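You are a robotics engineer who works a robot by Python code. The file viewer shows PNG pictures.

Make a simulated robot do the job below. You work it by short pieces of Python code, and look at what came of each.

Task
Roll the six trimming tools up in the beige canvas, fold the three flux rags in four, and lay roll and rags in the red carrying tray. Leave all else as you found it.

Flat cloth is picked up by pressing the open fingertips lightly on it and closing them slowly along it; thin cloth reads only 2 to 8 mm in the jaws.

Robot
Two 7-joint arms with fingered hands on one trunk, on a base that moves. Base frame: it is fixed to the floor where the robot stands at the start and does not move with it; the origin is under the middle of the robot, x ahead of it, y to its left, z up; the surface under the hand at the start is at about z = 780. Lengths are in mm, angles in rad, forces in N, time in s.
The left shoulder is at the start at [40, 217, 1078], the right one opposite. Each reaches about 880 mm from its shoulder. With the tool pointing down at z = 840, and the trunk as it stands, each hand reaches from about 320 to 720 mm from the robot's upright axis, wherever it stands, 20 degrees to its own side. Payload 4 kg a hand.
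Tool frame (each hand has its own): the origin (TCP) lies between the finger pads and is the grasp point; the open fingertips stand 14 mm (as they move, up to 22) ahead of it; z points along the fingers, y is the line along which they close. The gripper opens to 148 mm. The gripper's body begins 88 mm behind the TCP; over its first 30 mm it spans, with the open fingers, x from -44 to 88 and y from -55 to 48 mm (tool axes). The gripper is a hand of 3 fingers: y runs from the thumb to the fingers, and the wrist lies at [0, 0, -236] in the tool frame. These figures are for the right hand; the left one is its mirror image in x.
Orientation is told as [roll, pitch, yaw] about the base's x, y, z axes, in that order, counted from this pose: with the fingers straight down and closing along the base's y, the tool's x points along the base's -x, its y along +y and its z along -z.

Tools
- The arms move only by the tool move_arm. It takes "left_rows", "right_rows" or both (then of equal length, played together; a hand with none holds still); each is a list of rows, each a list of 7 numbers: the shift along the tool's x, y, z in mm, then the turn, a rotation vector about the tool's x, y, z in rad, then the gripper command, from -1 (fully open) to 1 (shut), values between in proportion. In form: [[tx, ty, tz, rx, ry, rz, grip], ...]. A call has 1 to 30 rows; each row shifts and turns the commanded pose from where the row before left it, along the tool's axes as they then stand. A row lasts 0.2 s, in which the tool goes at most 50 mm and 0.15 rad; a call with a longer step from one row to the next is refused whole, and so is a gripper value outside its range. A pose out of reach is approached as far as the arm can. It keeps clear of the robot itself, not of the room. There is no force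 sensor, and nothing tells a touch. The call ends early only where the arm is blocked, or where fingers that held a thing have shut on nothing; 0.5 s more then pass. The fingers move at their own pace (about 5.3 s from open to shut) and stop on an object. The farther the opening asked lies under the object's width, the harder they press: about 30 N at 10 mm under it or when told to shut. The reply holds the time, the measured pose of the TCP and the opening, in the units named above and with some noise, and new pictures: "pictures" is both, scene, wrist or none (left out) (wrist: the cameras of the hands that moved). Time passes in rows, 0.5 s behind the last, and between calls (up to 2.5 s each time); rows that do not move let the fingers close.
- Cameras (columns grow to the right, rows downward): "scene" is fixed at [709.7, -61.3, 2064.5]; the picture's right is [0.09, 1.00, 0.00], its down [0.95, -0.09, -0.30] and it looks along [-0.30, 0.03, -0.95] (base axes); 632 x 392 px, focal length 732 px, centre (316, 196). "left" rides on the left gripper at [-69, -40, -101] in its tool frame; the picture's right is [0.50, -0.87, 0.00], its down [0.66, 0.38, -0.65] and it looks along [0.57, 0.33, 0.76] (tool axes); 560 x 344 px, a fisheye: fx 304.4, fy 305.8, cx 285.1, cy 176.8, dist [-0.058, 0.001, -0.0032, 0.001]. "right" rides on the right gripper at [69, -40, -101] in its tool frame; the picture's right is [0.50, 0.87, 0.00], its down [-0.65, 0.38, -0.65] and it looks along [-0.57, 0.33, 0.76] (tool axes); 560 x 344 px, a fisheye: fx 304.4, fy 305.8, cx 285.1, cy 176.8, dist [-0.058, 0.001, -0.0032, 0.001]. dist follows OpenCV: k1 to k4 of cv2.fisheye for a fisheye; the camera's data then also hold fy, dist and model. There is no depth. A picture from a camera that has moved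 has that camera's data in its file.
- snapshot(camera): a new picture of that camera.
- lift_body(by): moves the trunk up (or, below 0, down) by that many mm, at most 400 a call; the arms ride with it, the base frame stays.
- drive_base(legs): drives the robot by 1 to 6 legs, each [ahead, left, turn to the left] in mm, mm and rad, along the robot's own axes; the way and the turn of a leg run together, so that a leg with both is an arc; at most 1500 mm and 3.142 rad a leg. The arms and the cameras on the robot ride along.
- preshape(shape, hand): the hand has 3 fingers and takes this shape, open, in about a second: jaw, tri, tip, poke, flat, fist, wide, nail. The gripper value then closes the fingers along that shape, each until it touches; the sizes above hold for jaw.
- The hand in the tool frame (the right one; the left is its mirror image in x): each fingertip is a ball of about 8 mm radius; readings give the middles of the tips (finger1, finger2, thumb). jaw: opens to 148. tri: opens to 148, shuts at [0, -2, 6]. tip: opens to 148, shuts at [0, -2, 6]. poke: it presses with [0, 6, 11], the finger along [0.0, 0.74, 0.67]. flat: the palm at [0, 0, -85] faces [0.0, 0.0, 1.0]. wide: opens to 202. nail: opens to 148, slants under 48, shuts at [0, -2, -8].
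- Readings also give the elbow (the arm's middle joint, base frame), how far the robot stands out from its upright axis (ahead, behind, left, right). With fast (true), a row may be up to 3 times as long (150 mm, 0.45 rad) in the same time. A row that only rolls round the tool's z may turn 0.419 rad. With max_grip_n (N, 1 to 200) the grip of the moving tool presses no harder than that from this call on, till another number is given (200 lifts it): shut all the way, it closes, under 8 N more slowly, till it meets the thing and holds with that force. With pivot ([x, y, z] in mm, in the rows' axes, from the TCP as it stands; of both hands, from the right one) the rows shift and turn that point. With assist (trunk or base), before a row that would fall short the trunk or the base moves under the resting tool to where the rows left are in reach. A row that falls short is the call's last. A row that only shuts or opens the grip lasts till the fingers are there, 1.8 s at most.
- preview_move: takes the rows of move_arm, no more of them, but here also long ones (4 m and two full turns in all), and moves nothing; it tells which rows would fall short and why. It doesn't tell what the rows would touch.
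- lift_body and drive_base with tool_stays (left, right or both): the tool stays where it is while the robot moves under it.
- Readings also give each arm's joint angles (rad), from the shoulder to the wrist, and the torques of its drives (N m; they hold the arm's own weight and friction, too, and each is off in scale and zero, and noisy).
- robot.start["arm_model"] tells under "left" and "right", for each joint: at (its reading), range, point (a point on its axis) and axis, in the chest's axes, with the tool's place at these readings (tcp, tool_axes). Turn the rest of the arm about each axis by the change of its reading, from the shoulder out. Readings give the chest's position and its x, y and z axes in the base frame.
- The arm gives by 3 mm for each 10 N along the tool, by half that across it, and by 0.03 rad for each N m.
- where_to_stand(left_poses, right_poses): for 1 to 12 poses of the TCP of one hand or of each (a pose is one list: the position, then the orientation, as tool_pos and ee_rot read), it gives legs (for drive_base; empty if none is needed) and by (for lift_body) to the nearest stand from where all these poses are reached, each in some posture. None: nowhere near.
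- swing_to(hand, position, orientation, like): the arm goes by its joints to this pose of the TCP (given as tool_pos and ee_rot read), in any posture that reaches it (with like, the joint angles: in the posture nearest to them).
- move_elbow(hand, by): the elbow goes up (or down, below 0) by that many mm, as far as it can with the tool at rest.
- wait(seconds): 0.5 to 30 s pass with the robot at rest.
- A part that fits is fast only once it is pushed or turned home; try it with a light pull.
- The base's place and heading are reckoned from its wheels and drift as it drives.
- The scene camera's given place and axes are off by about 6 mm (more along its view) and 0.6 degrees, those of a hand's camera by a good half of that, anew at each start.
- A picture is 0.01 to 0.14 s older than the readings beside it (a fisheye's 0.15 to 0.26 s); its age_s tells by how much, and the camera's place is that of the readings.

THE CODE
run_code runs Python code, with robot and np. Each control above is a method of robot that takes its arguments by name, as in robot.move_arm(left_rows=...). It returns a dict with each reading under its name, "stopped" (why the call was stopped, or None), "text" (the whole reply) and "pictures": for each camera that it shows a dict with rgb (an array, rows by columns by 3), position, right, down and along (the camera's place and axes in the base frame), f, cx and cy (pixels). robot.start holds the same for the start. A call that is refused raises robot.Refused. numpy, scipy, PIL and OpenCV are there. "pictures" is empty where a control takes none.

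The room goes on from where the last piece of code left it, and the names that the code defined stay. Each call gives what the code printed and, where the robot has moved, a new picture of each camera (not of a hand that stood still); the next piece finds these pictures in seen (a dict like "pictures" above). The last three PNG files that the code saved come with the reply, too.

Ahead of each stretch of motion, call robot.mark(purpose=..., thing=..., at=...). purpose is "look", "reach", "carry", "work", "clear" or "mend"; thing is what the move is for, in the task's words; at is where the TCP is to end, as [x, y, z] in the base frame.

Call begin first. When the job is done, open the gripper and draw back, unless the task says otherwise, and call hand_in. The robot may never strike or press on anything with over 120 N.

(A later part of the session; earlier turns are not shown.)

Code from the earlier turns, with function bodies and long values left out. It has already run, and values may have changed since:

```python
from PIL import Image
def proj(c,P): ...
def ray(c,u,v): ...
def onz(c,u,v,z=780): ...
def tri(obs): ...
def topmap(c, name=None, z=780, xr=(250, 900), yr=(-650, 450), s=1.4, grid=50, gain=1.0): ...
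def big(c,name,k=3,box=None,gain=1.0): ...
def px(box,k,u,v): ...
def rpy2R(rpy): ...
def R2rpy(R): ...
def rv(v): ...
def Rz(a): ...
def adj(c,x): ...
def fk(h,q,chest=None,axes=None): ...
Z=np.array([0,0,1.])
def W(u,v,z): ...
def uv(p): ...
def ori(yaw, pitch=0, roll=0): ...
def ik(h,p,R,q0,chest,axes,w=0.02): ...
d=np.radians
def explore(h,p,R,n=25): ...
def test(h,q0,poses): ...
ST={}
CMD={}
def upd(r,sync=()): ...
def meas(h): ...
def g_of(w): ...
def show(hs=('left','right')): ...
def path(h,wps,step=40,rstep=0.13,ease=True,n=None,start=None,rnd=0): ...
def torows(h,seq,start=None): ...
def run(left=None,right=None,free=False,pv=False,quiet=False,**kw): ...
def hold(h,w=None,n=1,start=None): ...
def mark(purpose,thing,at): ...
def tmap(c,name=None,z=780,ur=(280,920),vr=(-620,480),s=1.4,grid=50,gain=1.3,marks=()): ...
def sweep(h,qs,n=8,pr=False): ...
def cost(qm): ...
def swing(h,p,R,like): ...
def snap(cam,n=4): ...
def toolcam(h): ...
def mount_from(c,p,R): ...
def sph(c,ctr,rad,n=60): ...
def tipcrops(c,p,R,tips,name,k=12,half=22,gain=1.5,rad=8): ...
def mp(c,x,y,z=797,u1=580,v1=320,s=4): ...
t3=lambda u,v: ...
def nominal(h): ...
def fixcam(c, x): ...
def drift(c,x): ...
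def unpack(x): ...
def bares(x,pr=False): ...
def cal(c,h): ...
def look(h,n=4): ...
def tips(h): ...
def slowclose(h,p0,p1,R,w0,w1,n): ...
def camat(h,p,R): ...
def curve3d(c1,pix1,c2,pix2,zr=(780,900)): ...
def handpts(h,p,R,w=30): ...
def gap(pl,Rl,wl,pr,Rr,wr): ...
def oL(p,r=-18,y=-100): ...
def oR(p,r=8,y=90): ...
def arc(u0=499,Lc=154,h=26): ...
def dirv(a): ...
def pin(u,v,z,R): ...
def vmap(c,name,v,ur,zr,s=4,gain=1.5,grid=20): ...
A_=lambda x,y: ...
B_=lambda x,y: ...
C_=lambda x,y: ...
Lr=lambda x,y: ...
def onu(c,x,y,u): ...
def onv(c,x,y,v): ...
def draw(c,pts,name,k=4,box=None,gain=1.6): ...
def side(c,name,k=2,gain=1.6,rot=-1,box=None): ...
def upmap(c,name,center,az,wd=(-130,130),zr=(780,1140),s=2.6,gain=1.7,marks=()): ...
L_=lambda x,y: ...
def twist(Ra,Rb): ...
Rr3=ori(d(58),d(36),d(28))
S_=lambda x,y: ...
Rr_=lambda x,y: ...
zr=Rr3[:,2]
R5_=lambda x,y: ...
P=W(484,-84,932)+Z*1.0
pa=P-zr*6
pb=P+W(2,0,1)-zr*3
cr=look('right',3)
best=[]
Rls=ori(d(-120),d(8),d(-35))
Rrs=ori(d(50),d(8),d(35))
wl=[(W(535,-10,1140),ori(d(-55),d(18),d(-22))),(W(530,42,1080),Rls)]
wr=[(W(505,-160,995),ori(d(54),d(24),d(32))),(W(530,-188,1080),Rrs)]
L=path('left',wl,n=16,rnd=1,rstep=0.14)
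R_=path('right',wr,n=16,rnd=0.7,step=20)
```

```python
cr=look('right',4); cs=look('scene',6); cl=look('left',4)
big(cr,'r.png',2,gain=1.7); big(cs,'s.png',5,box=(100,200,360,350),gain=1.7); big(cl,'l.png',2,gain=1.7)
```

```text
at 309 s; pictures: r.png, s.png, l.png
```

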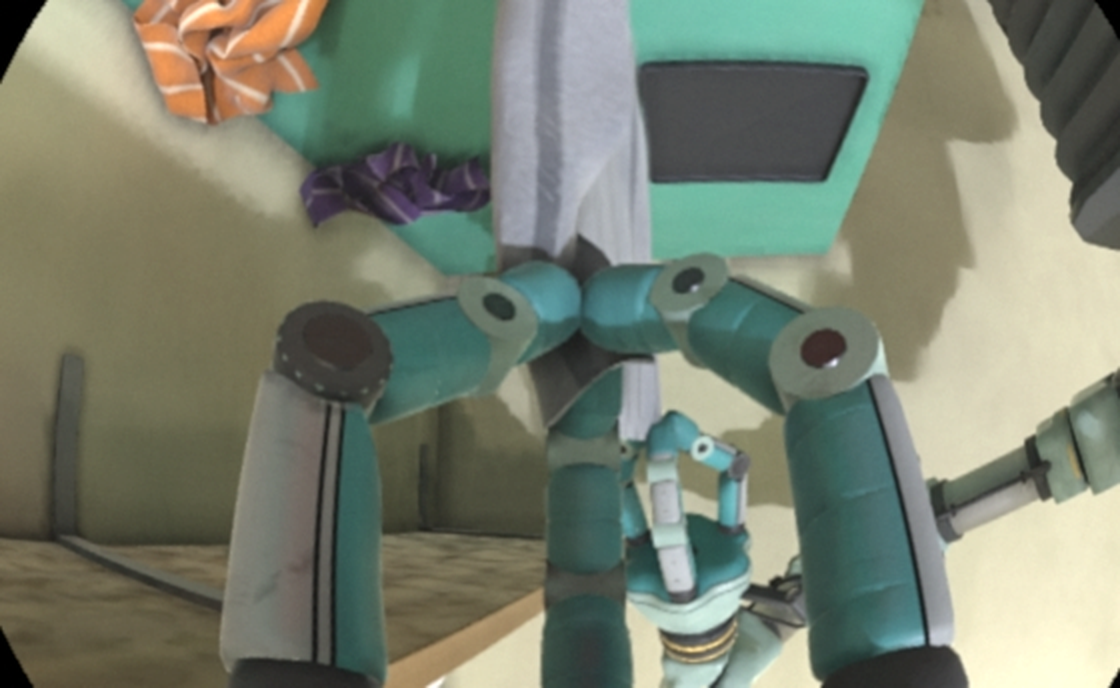

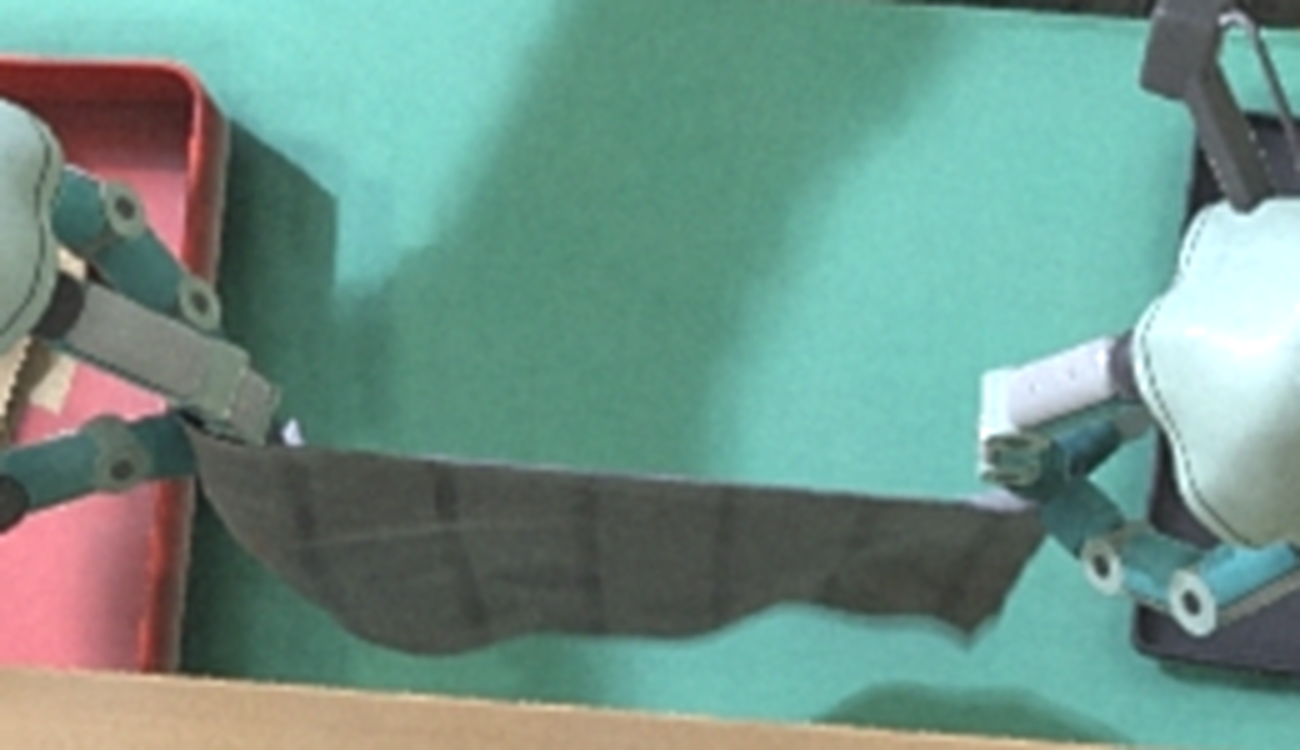

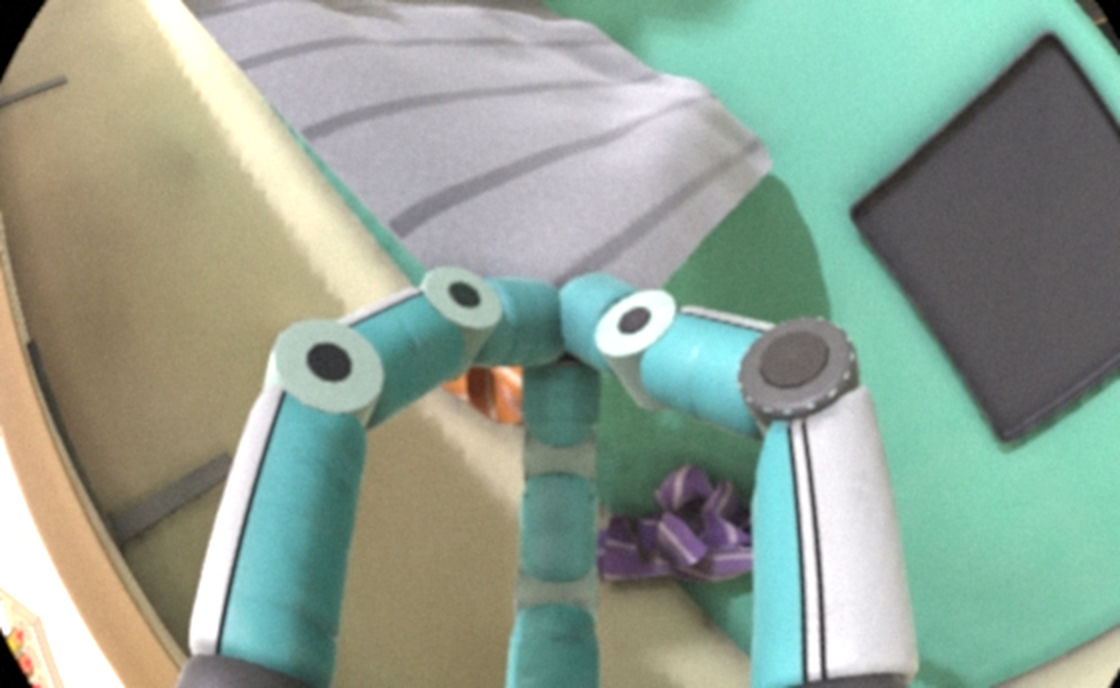

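```python
def both(pts,yl=-120,yr=50,vl=41,vr=-187):
    wl=[];wr=[]
    for u,z,p,ro in pts:
        Rl=ori(d(yl),d(p),d(-ro)); Rr=ori(d(yr),d(p),d(ro))
        wl.append((W(u,vl,z)-6*Rl[:,2],Rl)); wr.append((W(u,vr,z)-6*Rr[:,2],Rr))
    return wl,wr
wl,wr=both([(578,1040,18,35),(560,1005,15,33),(490,945,6,30),(405,898,-2,28)])
mark('work','fold the grey flux rag in half',wr[-1][0])
L=path('left',wl,step=20,rnd=0.7); R_=path('right',wr,n=len(L),step=20,rnd=0.7)
r=run(left=L,right=R_)
print(ST['left_fingertips'],ST['right_fingertips'])
cr=look('right',4); cs=look('scene',6); cl=look('left',4)
tmap(cs,'s.png',z=783,ur=(340,600),vr=(-280,120),s=3,gain=1.7); big(cl,'l.png',2,gain=1.7); big(cr,'r.png',2,gain=1.7)
```

```text
left uvz [407.7  42.8 903.1] meas-cmd [ 2.5 -1.  -0.2] drot [0.005 0.001 0.002] w 11.5 q [ 1.74  0.94 -1.67  2.12  2.28 -1.32  0.97] elbow [ 279.  398. 1116.]
right uvz [ 405.9 -190.2  901.8] meas-cmd [ 0.7 -0.4 -1.5] drot [-0.001  0.005 -0.001] w 16.2 q [ 1.5   0.82 -1.36  2.13 -1.8   1.51  1.54] elbow [ 309. -557. 1066.]
t 313.5 stopped None chest [   4.  -93. 1078.]
[[-5.0, 2.1, 2.4], [7.5, 2.1, 3.4], [-0.4, -8.0, 3.1]] [[7.3, 2.8, 2.0], [-7.2, 3.0, 2.1], [-0.1, -10.3, 2.9]]
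at 314 s; pictures: scene, right, left, s.png, l.png, r.png
```

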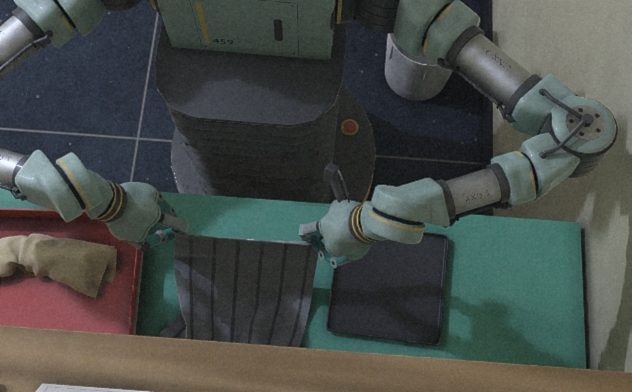

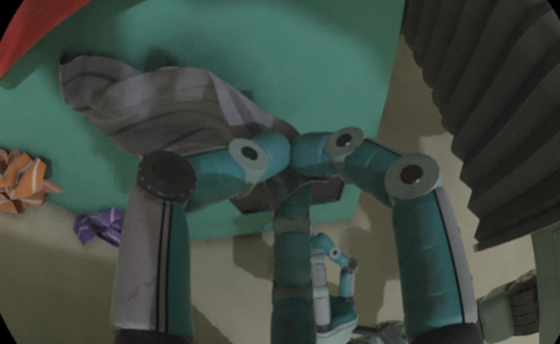

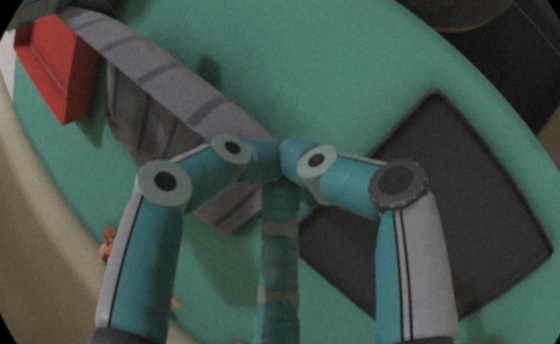

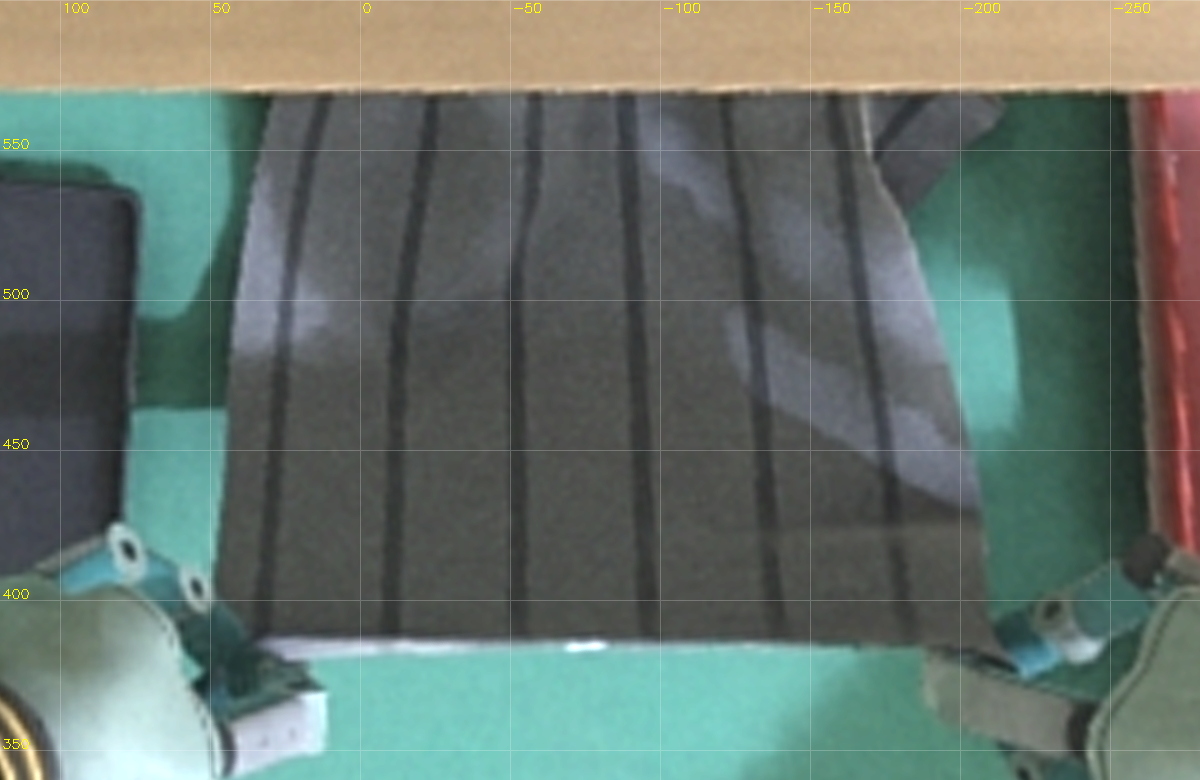

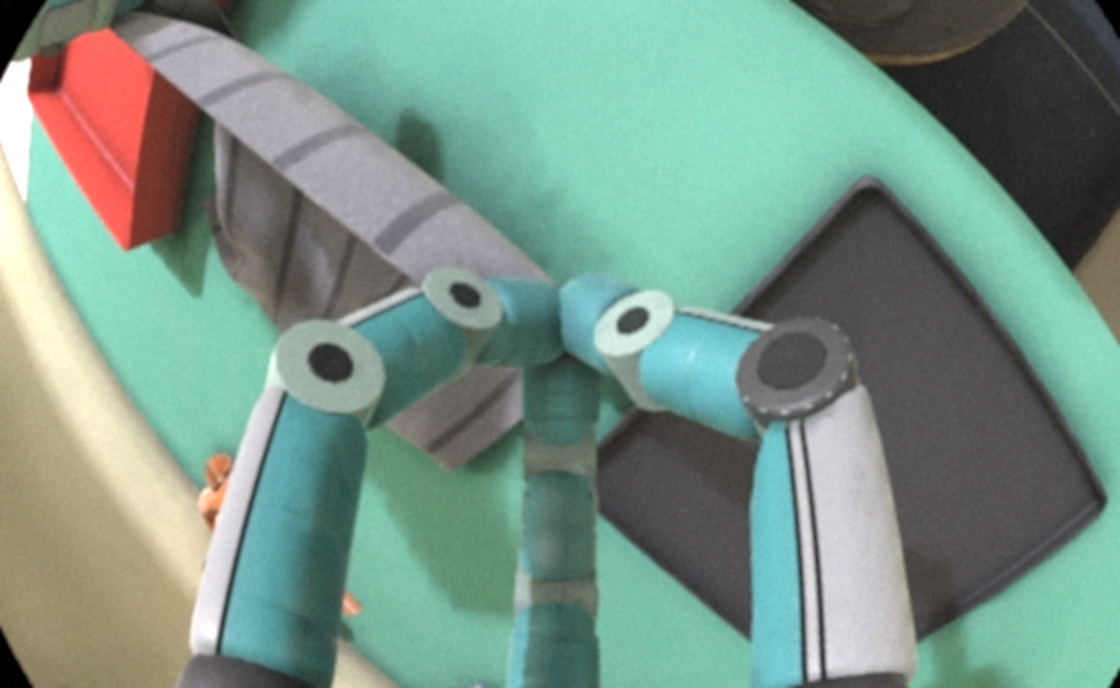

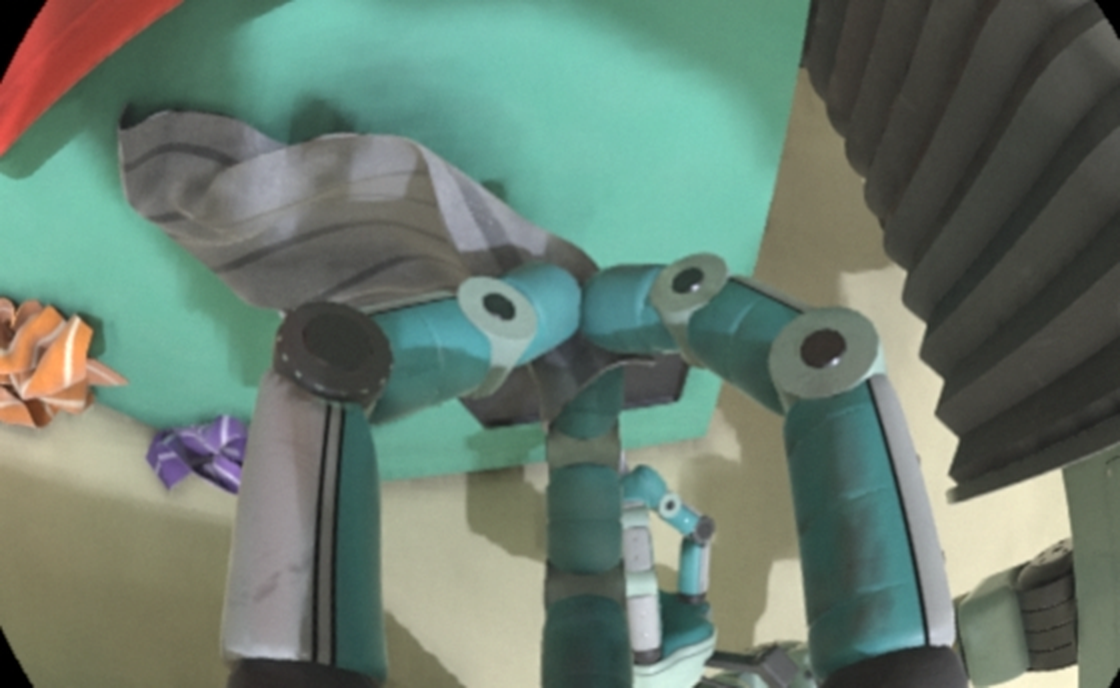

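```python
a=tmap(cr,None,z=784,ur=(420,680),vr=(-260,80),s=2.2,gain=2); b=tmap(cl,None,z=784,ur=(420,680),vr=(-260,80),s=2.2,gain=2)
Image.fromarray(np.hstack([b,a])).save('m.png')
big(cr,'r.png',6,box=(40,35,240,175),gain=2.2)
```

```text
at 314 s; pictures: m.png, r.png
```

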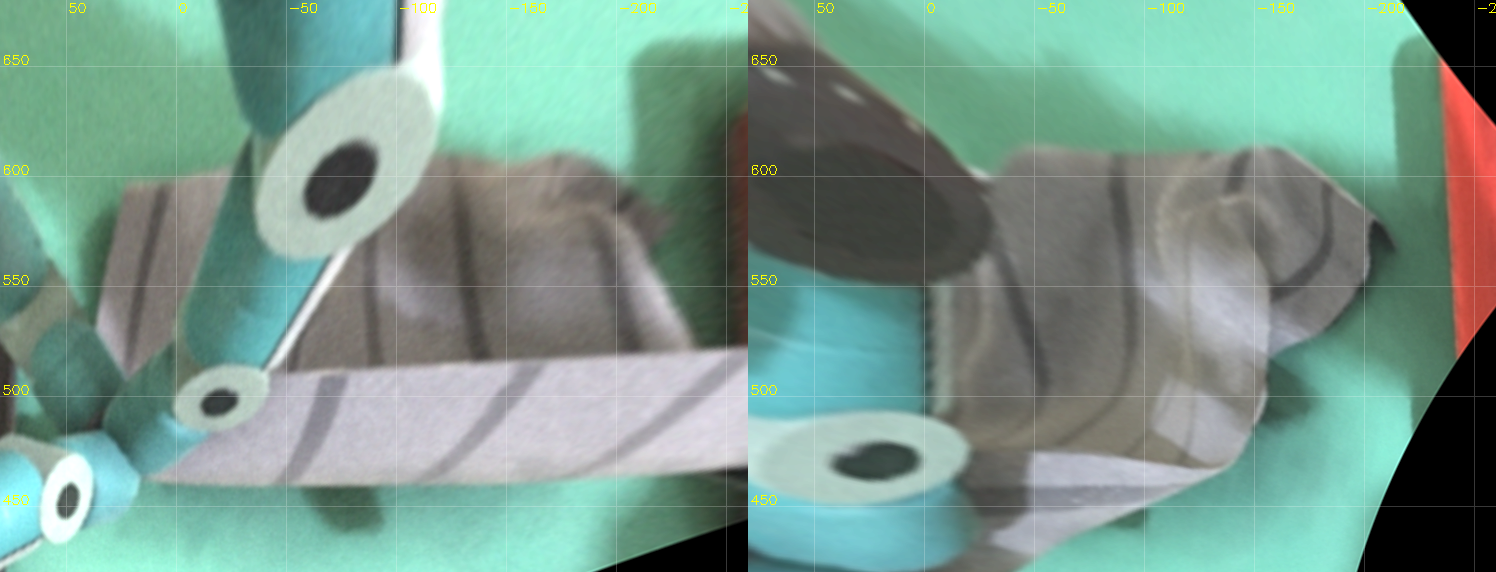

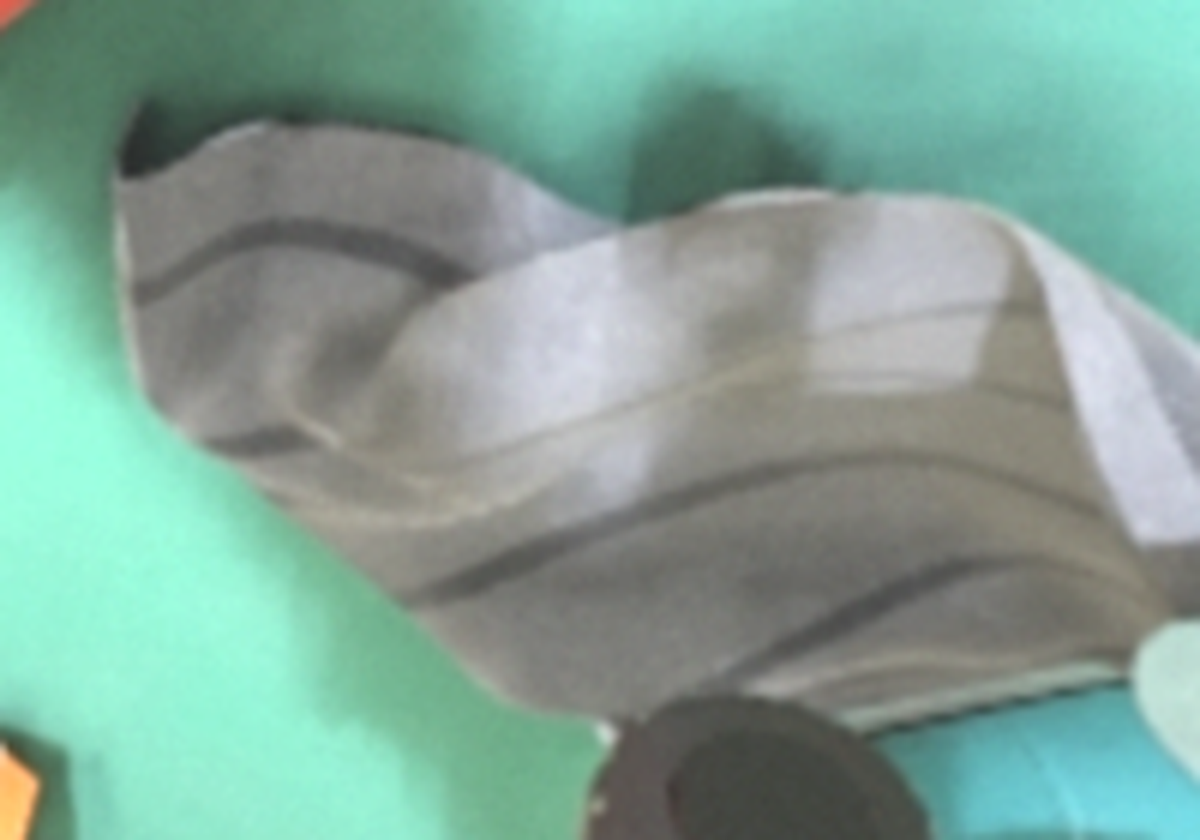

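```python
wl,wr=both([(342,912,-14,28)])
L=path('left',wl,step=12); R_=path('right',wr,n=len(L))
r=run(left=L,right=R_,pv=True)
if 'every row is in reach' in r['text']:
    r=run(left=L,right=R_)
    print(ST['left_fingertips'],ST['right_fingertips'])
    cr=look('right',4); cs=look('scene',6); cl=look('left',4)
    tmap(cs,'s.png',z=783,ur=(300,600),vr=(-280,120),s=3,gain=1.7); big(cr,'r.png',2,gain=1.7)
```

```text
7 rows; every row is in reach
left fingertips at the last pose, as now bent (base frame): [[346.0, -19.0, 917.0], [354.0, -12.0, 910.0], [341.0, -9.0, 914.0]]
right fingertips at the last pose, as now bent (base frame): [[302.0, -245.0, 914.0], [312.0, -236.0, 917.0], [315.0, -248.0, 909.0]]
left uvz [345.5  43.1 917.1] meas-cmd [ 2.  -0.6 -0. ] drot [0.001 0.004 0.002] w 11.3 q [ 1.77  0.95 -1.68  2.17  2.53 -1.42  0.96] elbow [ 275.  402. 1123.]
right uvz [ 344.4 -190.   915.6] meas-cmd [ 0.9 -0.3 -1.5] drot [-0.002  0.001 -0.001] w 16.2 q [ 1.5   0.82 -1.32  2.17 -1.63  1.6   1.51] elbow [ 309. -557. 1066.]
t 315.5 stopped None chest [   4.  -93. 1078.]
[[-5.0, 2.1, 2.4], [7.5, 2.1, 3.4], [-0.4, -8.0, 3.1]] [[7.3, 2.8, 2.0], [-7.2, 3.0, 2.1], [-0.1, -10.3, 2.9]]
at 316 s; pictures: scene, right, left, s.png, r.png
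```

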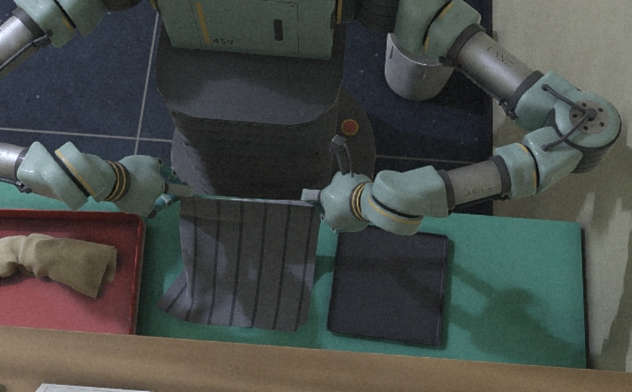

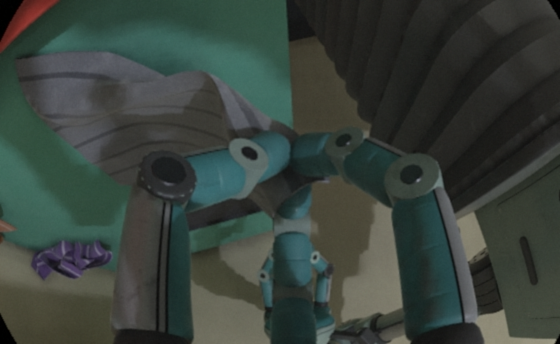

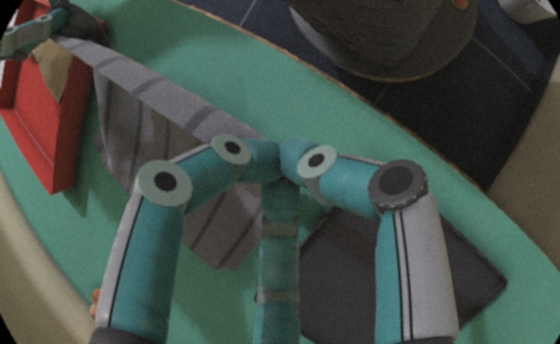

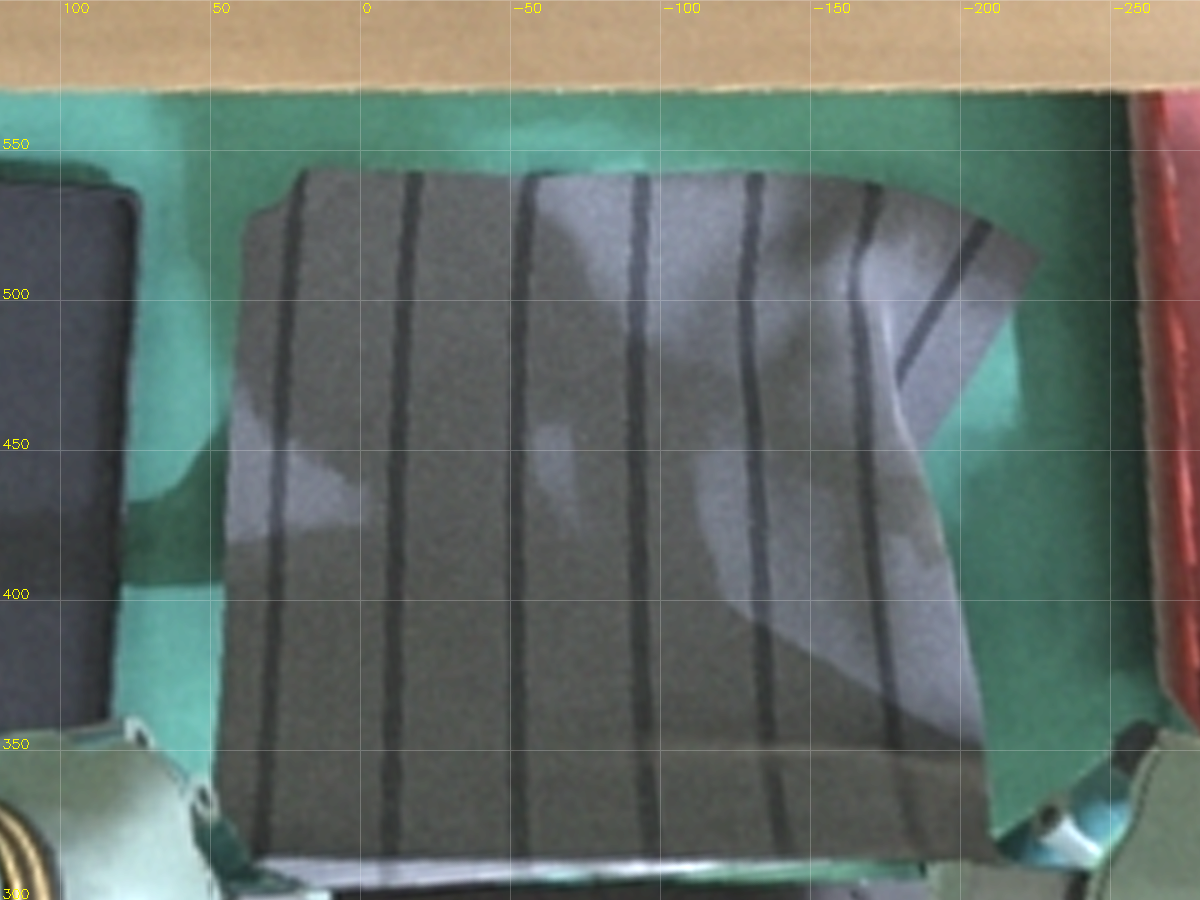

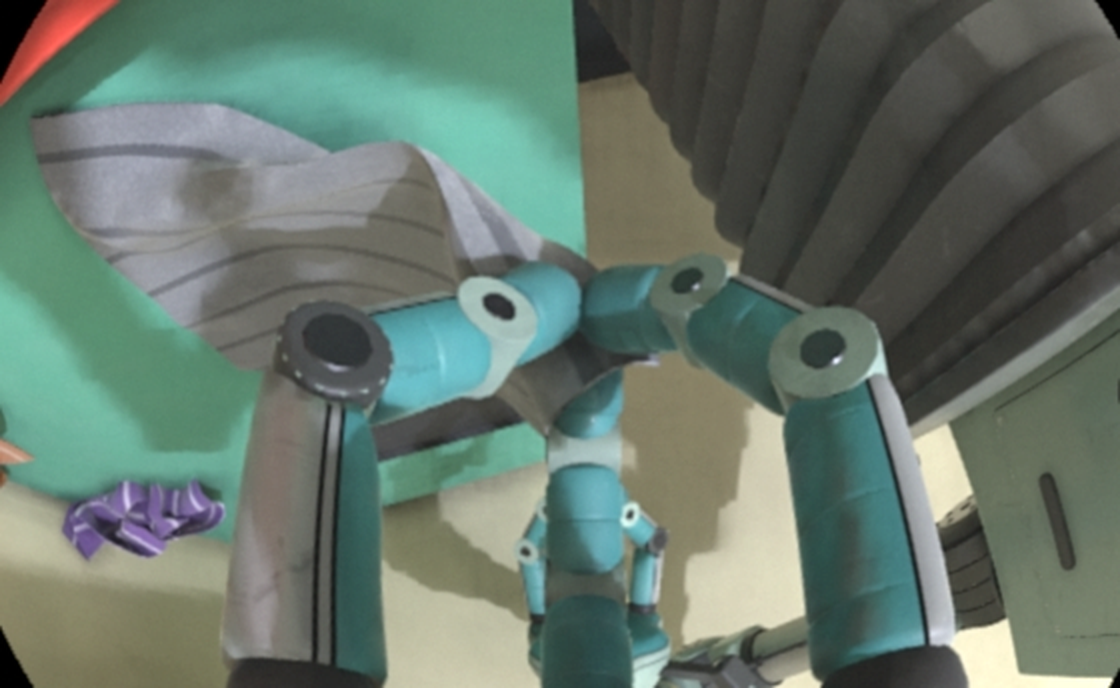

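```python
Rr=ori(d(145),d(-8),d(14)); Rl=ori(d(-135),d(-10),d(-24))
wr=[(W(352,-199,915)-6*Rr[:,2],Rr)]; wl=[(W(352,42,915)-6*Rl[:,2],Rl)]
R_=path('right',wr,rstep=0.145,ease=False); L=path('left',wl,n=len(R_))
# spread only in the second half of the turn
p0=CMD['right'][0]; R_=[(p0+(wr[0][0]-p0)*np.clip((i+1)/len(R_)*2-1,0,1),a[1],a[2]) for i,a in enumerate(R_)]
r=run(left=L,right=R_)
print(ST['left_fingertips'],ST['right_fingertips'])
cr=look('right',4); cs=look('scene',6); cl=look('left',4)
tmap(cs,'s.png',z=783,ur=(300,600),vr=(-280,120),s=3,gain=1.7); big(cr,'r.png',2,gain=1.7)
```

```text
left uvz [355.4  43.6 919.6] meas-cmd [ 2.4 -0.8 -0.8] drot [ 0.003  0.    -0.   ] w 11.3 q [ 1.78  0.92 -1.64  2.19  2.46 -1.47  0.83] elbow [ 282.  394. 1127.]
right uvz [ 354.6 -200.4  919.8] meas-cmd [ 1.7  0.  -1. ] drot [-0.     0.001  0.001] w 16.2 q [ 1.69  0.72 -1.47  2.2  -1.76  1.72 -0.02] elbow [ 330. -530. 1118.]
t 318.5 stopped None chest [   4.  -93. 1078.]
[[-5.0, 2.1, 2.4], [7.5, 2.1, 3.4], [-0.4, -8.0, 3.1]] [[7.4, 1.2, 1.0], [-7.2, 3.0, 2.1], [-0.1, -10.3, 2.9]]
at 318 s; pictures: scene, right, left, s.png, r.png
```

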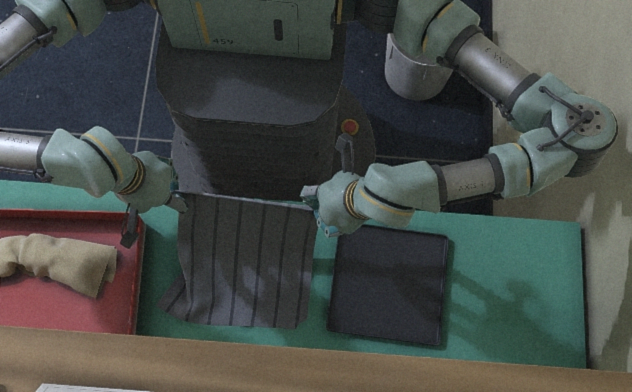

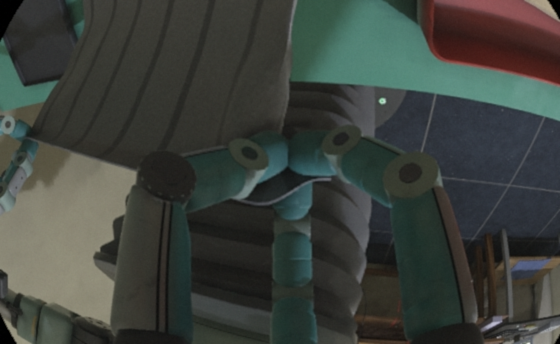

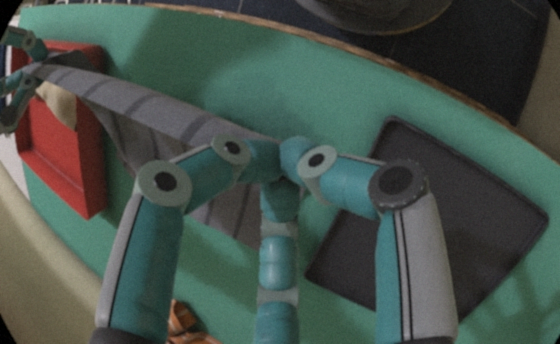

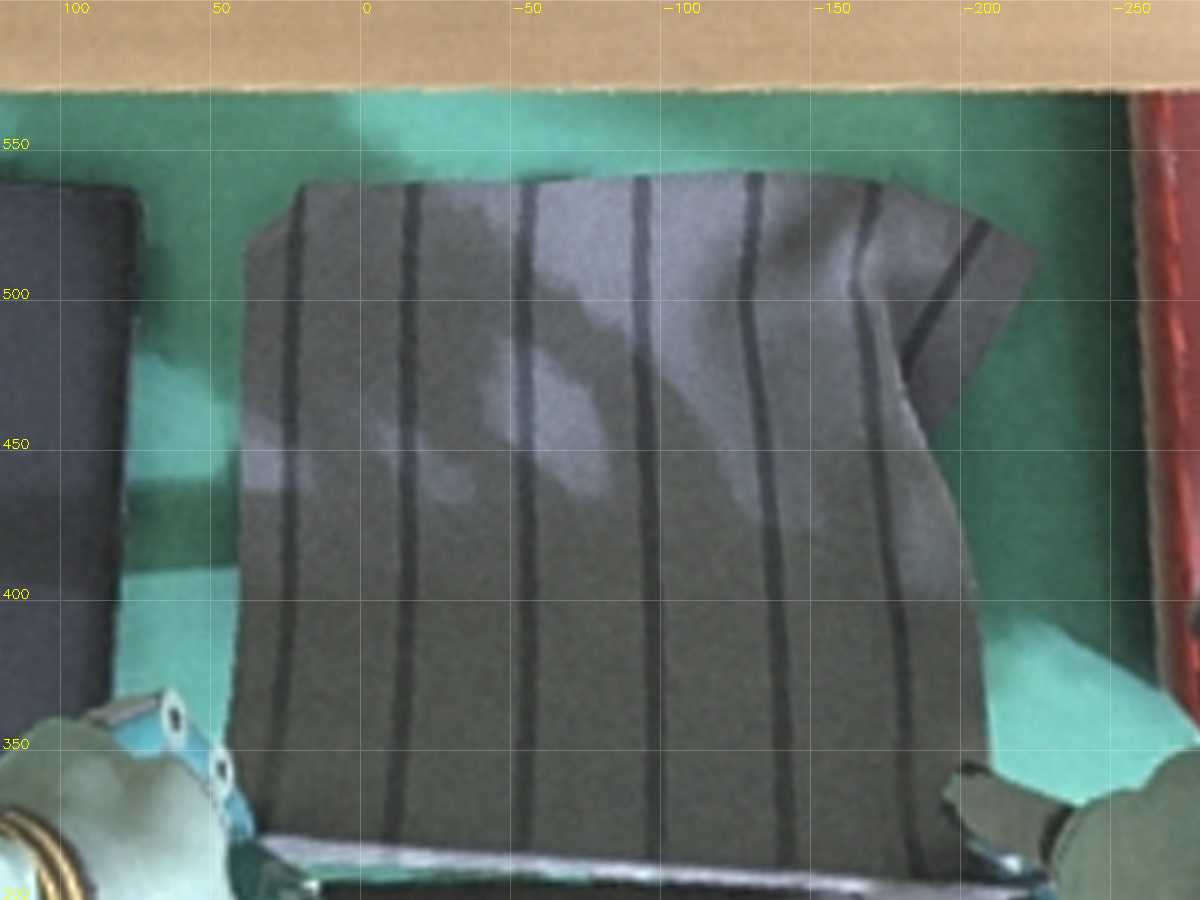

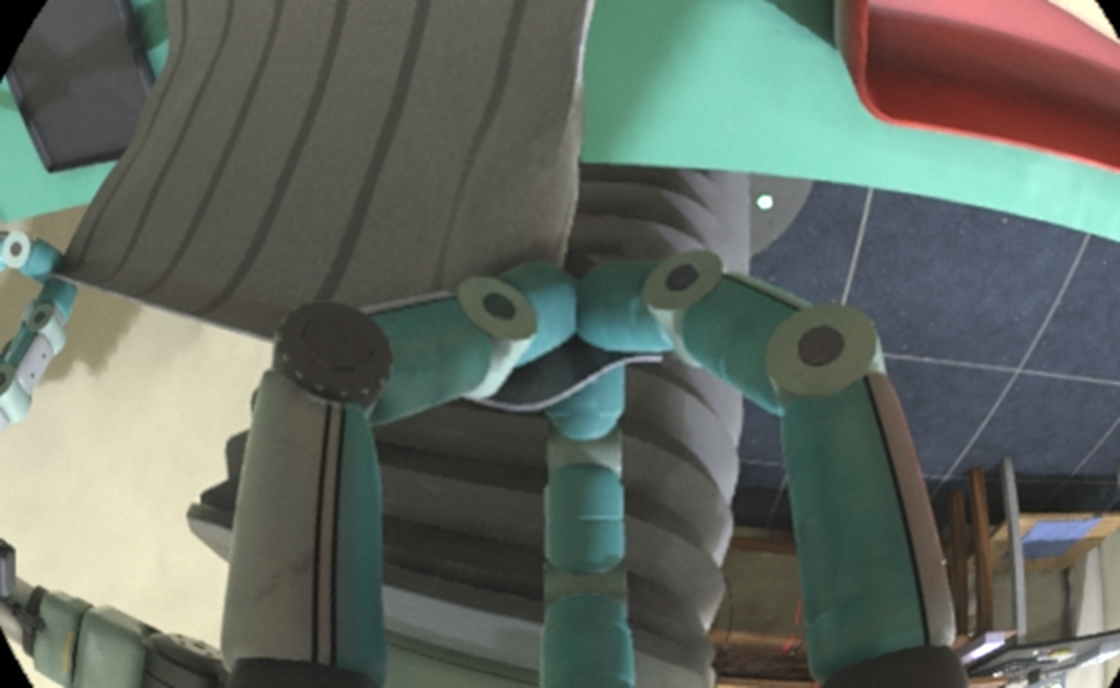

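```python
pts=[(400,893,-4,20,-130,145),(452,878,0,14,-122,145),(500,845,2,8,-114,145),(528,800,2,3,-108,145)]
wl=[];wr=[]
for i,(u,z,p,ro,yl,yr) in enumerate(pts):
    Rl=ori(d(yl),d(p),d(-ro)); Rr=ori(d(yr),d(p),d(max(ro*0.7,8)))
    f=min(1,(i+1)/3)
    wl.append((W(u,42-8*f,z)-6*Rl[:,2],Rl)); wr.append((W(u-4*f,-199-6*f,z)-6*Rr[:,2],Rr))
mark('work','fold the grey flux rag in half',wr[-1][0])
L=path('left',wl,step=18,rnd=0.7); R_=path('right',wr,n=len(L),step=18,rnd=0.7)
r=run(left=L,right=R_)
print(ST['left_fingertips'],ST['right_fingertips'])
cr=look('right',4); cs=look('scene',6); cl=look('left',4)
tmap(cs,'s.png',z=787,ur=(340,600),vr=(-280,120),s=3,gain=1.7); big(cl,'l.png',2,gain=1.7); big(cr,'r.png',2,gain=1.7)
```

```text
left uvz [529.5  32.9 805.5] meas-cmd [ 1.7 -1.4 -0.5] drot [-0.001  0.005 -0.   ] w 11.3 q [ 1.71  0.51 -1.9   1.66  2.09 -1.47  1.23] elbow [ 373.  274. 1114.]
right uvz [ 524.  -206.1  804.6] meas-cmd [ 0.2 -0.2 -1.3] drot [0.003 0.006 0.002] w 16.0 q [ 1.56  0.55 -1.68  1.67 -2.02  1.57 -0.3 ] elbow [ 366. -475. 1073.]
t 321.7 stopped None chest [   5.  -94. 1078.]
[[-3.4, 1.3, 2.8], [7.5, 2.1, 3.4], [-0.4, -8.0, 3.1]] [[7.4, 1.2, 1.0], [-7.2, 3.0, 2.1], [-0.1, -10.3, 2.9]]
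at 322 s; pictures: scene, right, left, s.png, l.png, r.png
```

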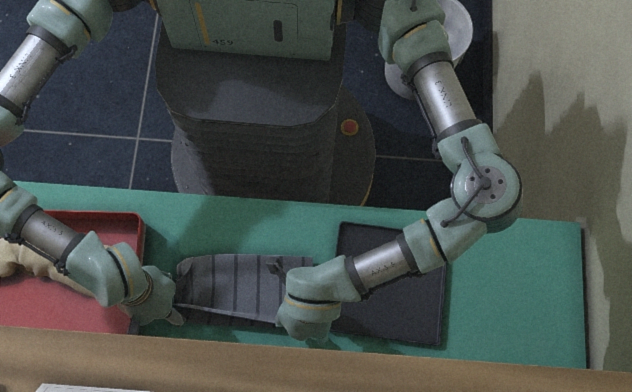

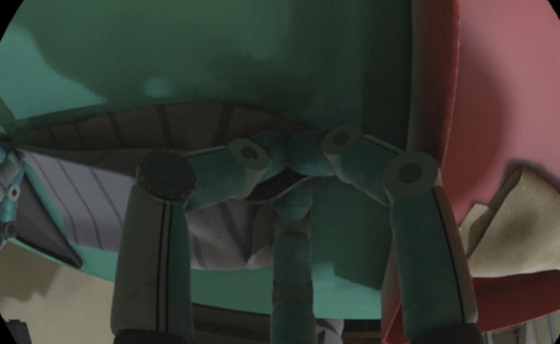

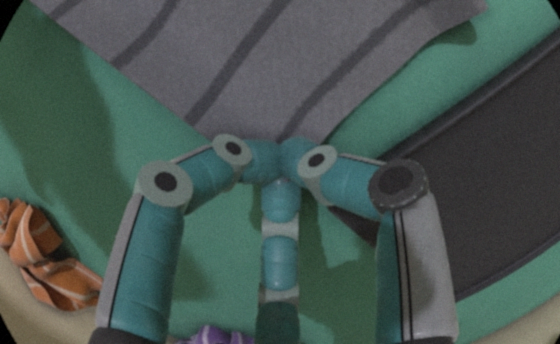

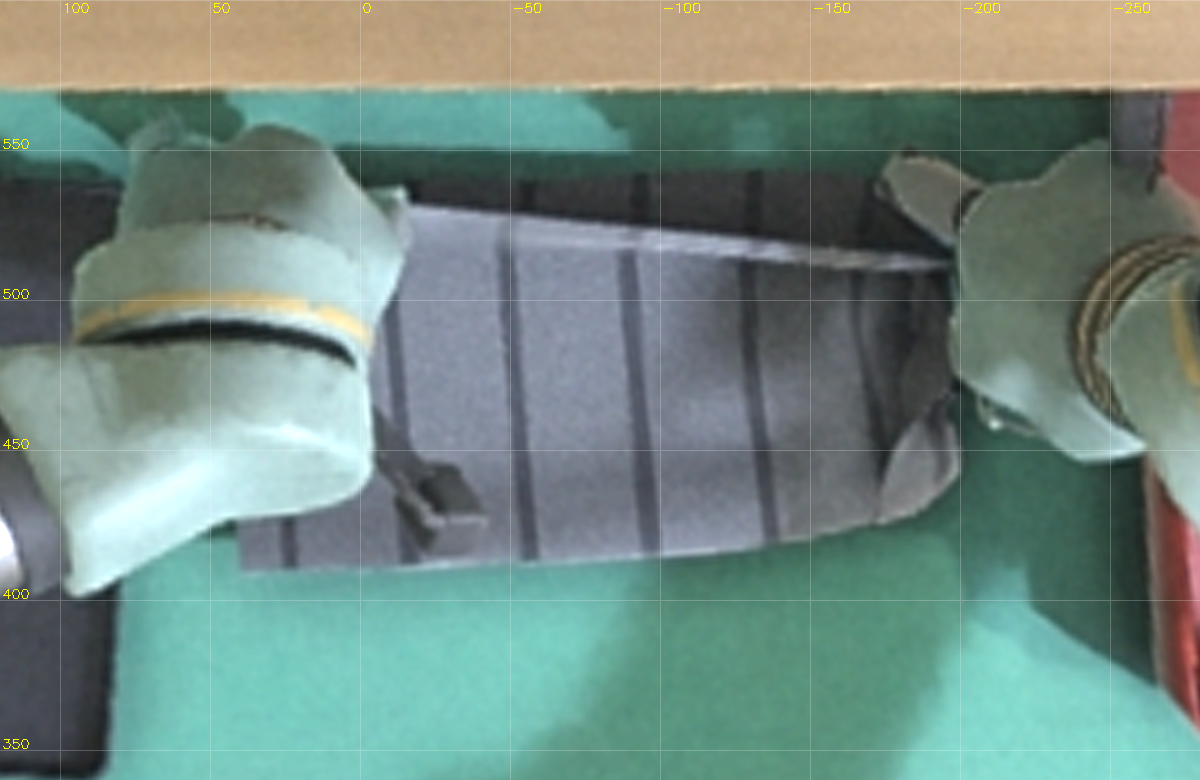

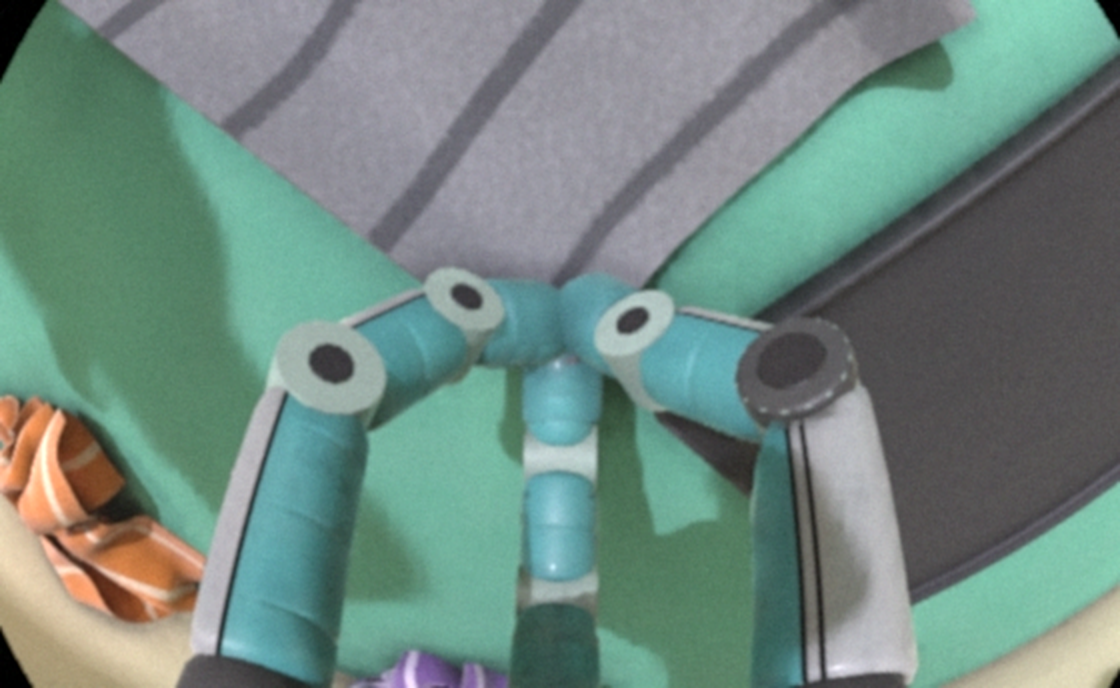

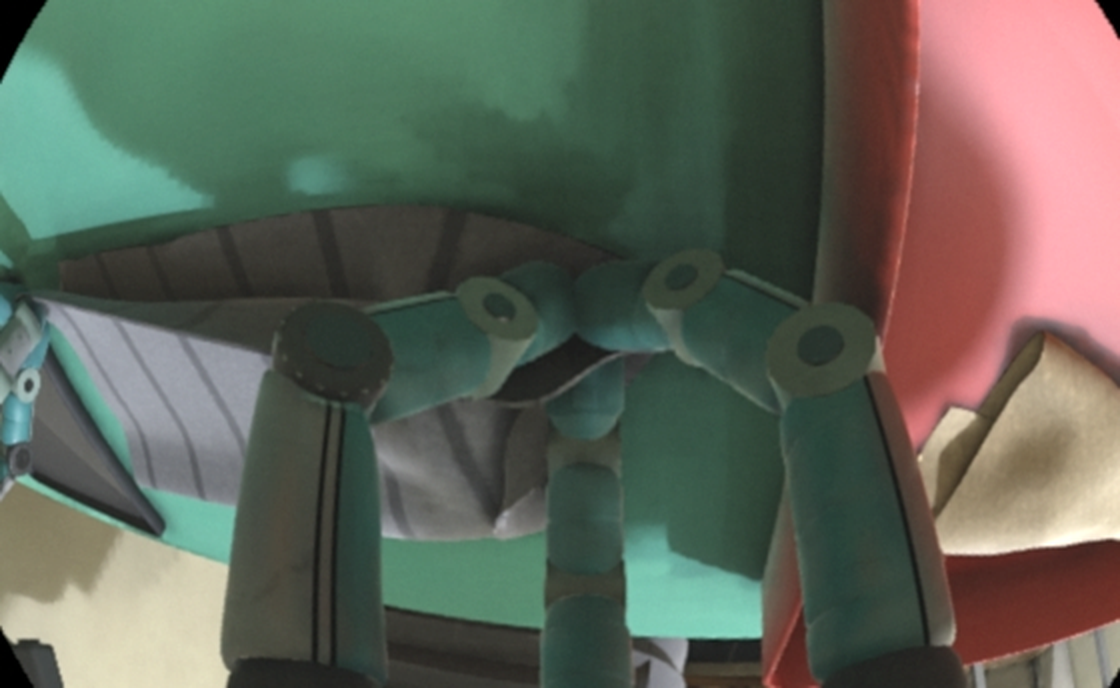

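```python
Rr=ori(d(145),d(-26),d(6)); pr=W(531,-206,800)-6*Rr[:,2]
Rl=ori(d(-105),0,0); pl=W(529,33,801)
R_=path('right',[(pr,Rr)],rstep=0.13); L=path('left',[(pl,Rl)],n=len(R_))
mark('clear','grey flux rag',pr)
R_+=hold('right',34,5,start=R_[-1]); L+=hold('left',40,5,start=L[-1])
R_+=path('right',[(W(543,-212,840),ori(d(143),d(-20),d(8)),40),(W(500,-170,880),ori(d(120),d(-5),d(8)),40)],step=20,start=R_[-1],rnd=0.5)
L+=path('left',[(W(522,24,828),Rl,48)],step=12,start=L[-1])
r=run(left=L,right=R_)
cr=look('right',4); cs=look('scene',6); cl=look('left',5)
tmap(cs,'s.png',z=787,ur=(340,600),vr=(-280,120),s=3,gain=1.7); tmap(cl,'l.png',z=785,ur=(390,570),vr=(-120,90),s=5,gain=1.9,grid=20); big(cr,'r.png',2,gain=1.7)
```

```text
left uvz [524.4  22.8 827.4] meas-cmd [ 2.4 -1.2 -0.6] drot [0.001 0.003 0.004] w 47.9 q [ 1.78  0.44 -1.93  1.63  2.2  -1.54  1.32] elbow [ 378.  253. 1137.]
right uvz [ 501.6 -170.2  878.4] meas-cmd [ 1.6 -0.2 -1.6] drot [ 0.004 -0.002 -0.002] w 38.5 q [ 1.69  0.46 -1.64  1.62 -1.87  1.75  0.08] elbow [ 377. -446. 1117.]
t 326.3 stopped None chest [   5.  -94. 1078.]
at 326 s; pictures: scene, right, left, s.png, l.png, r.png
```

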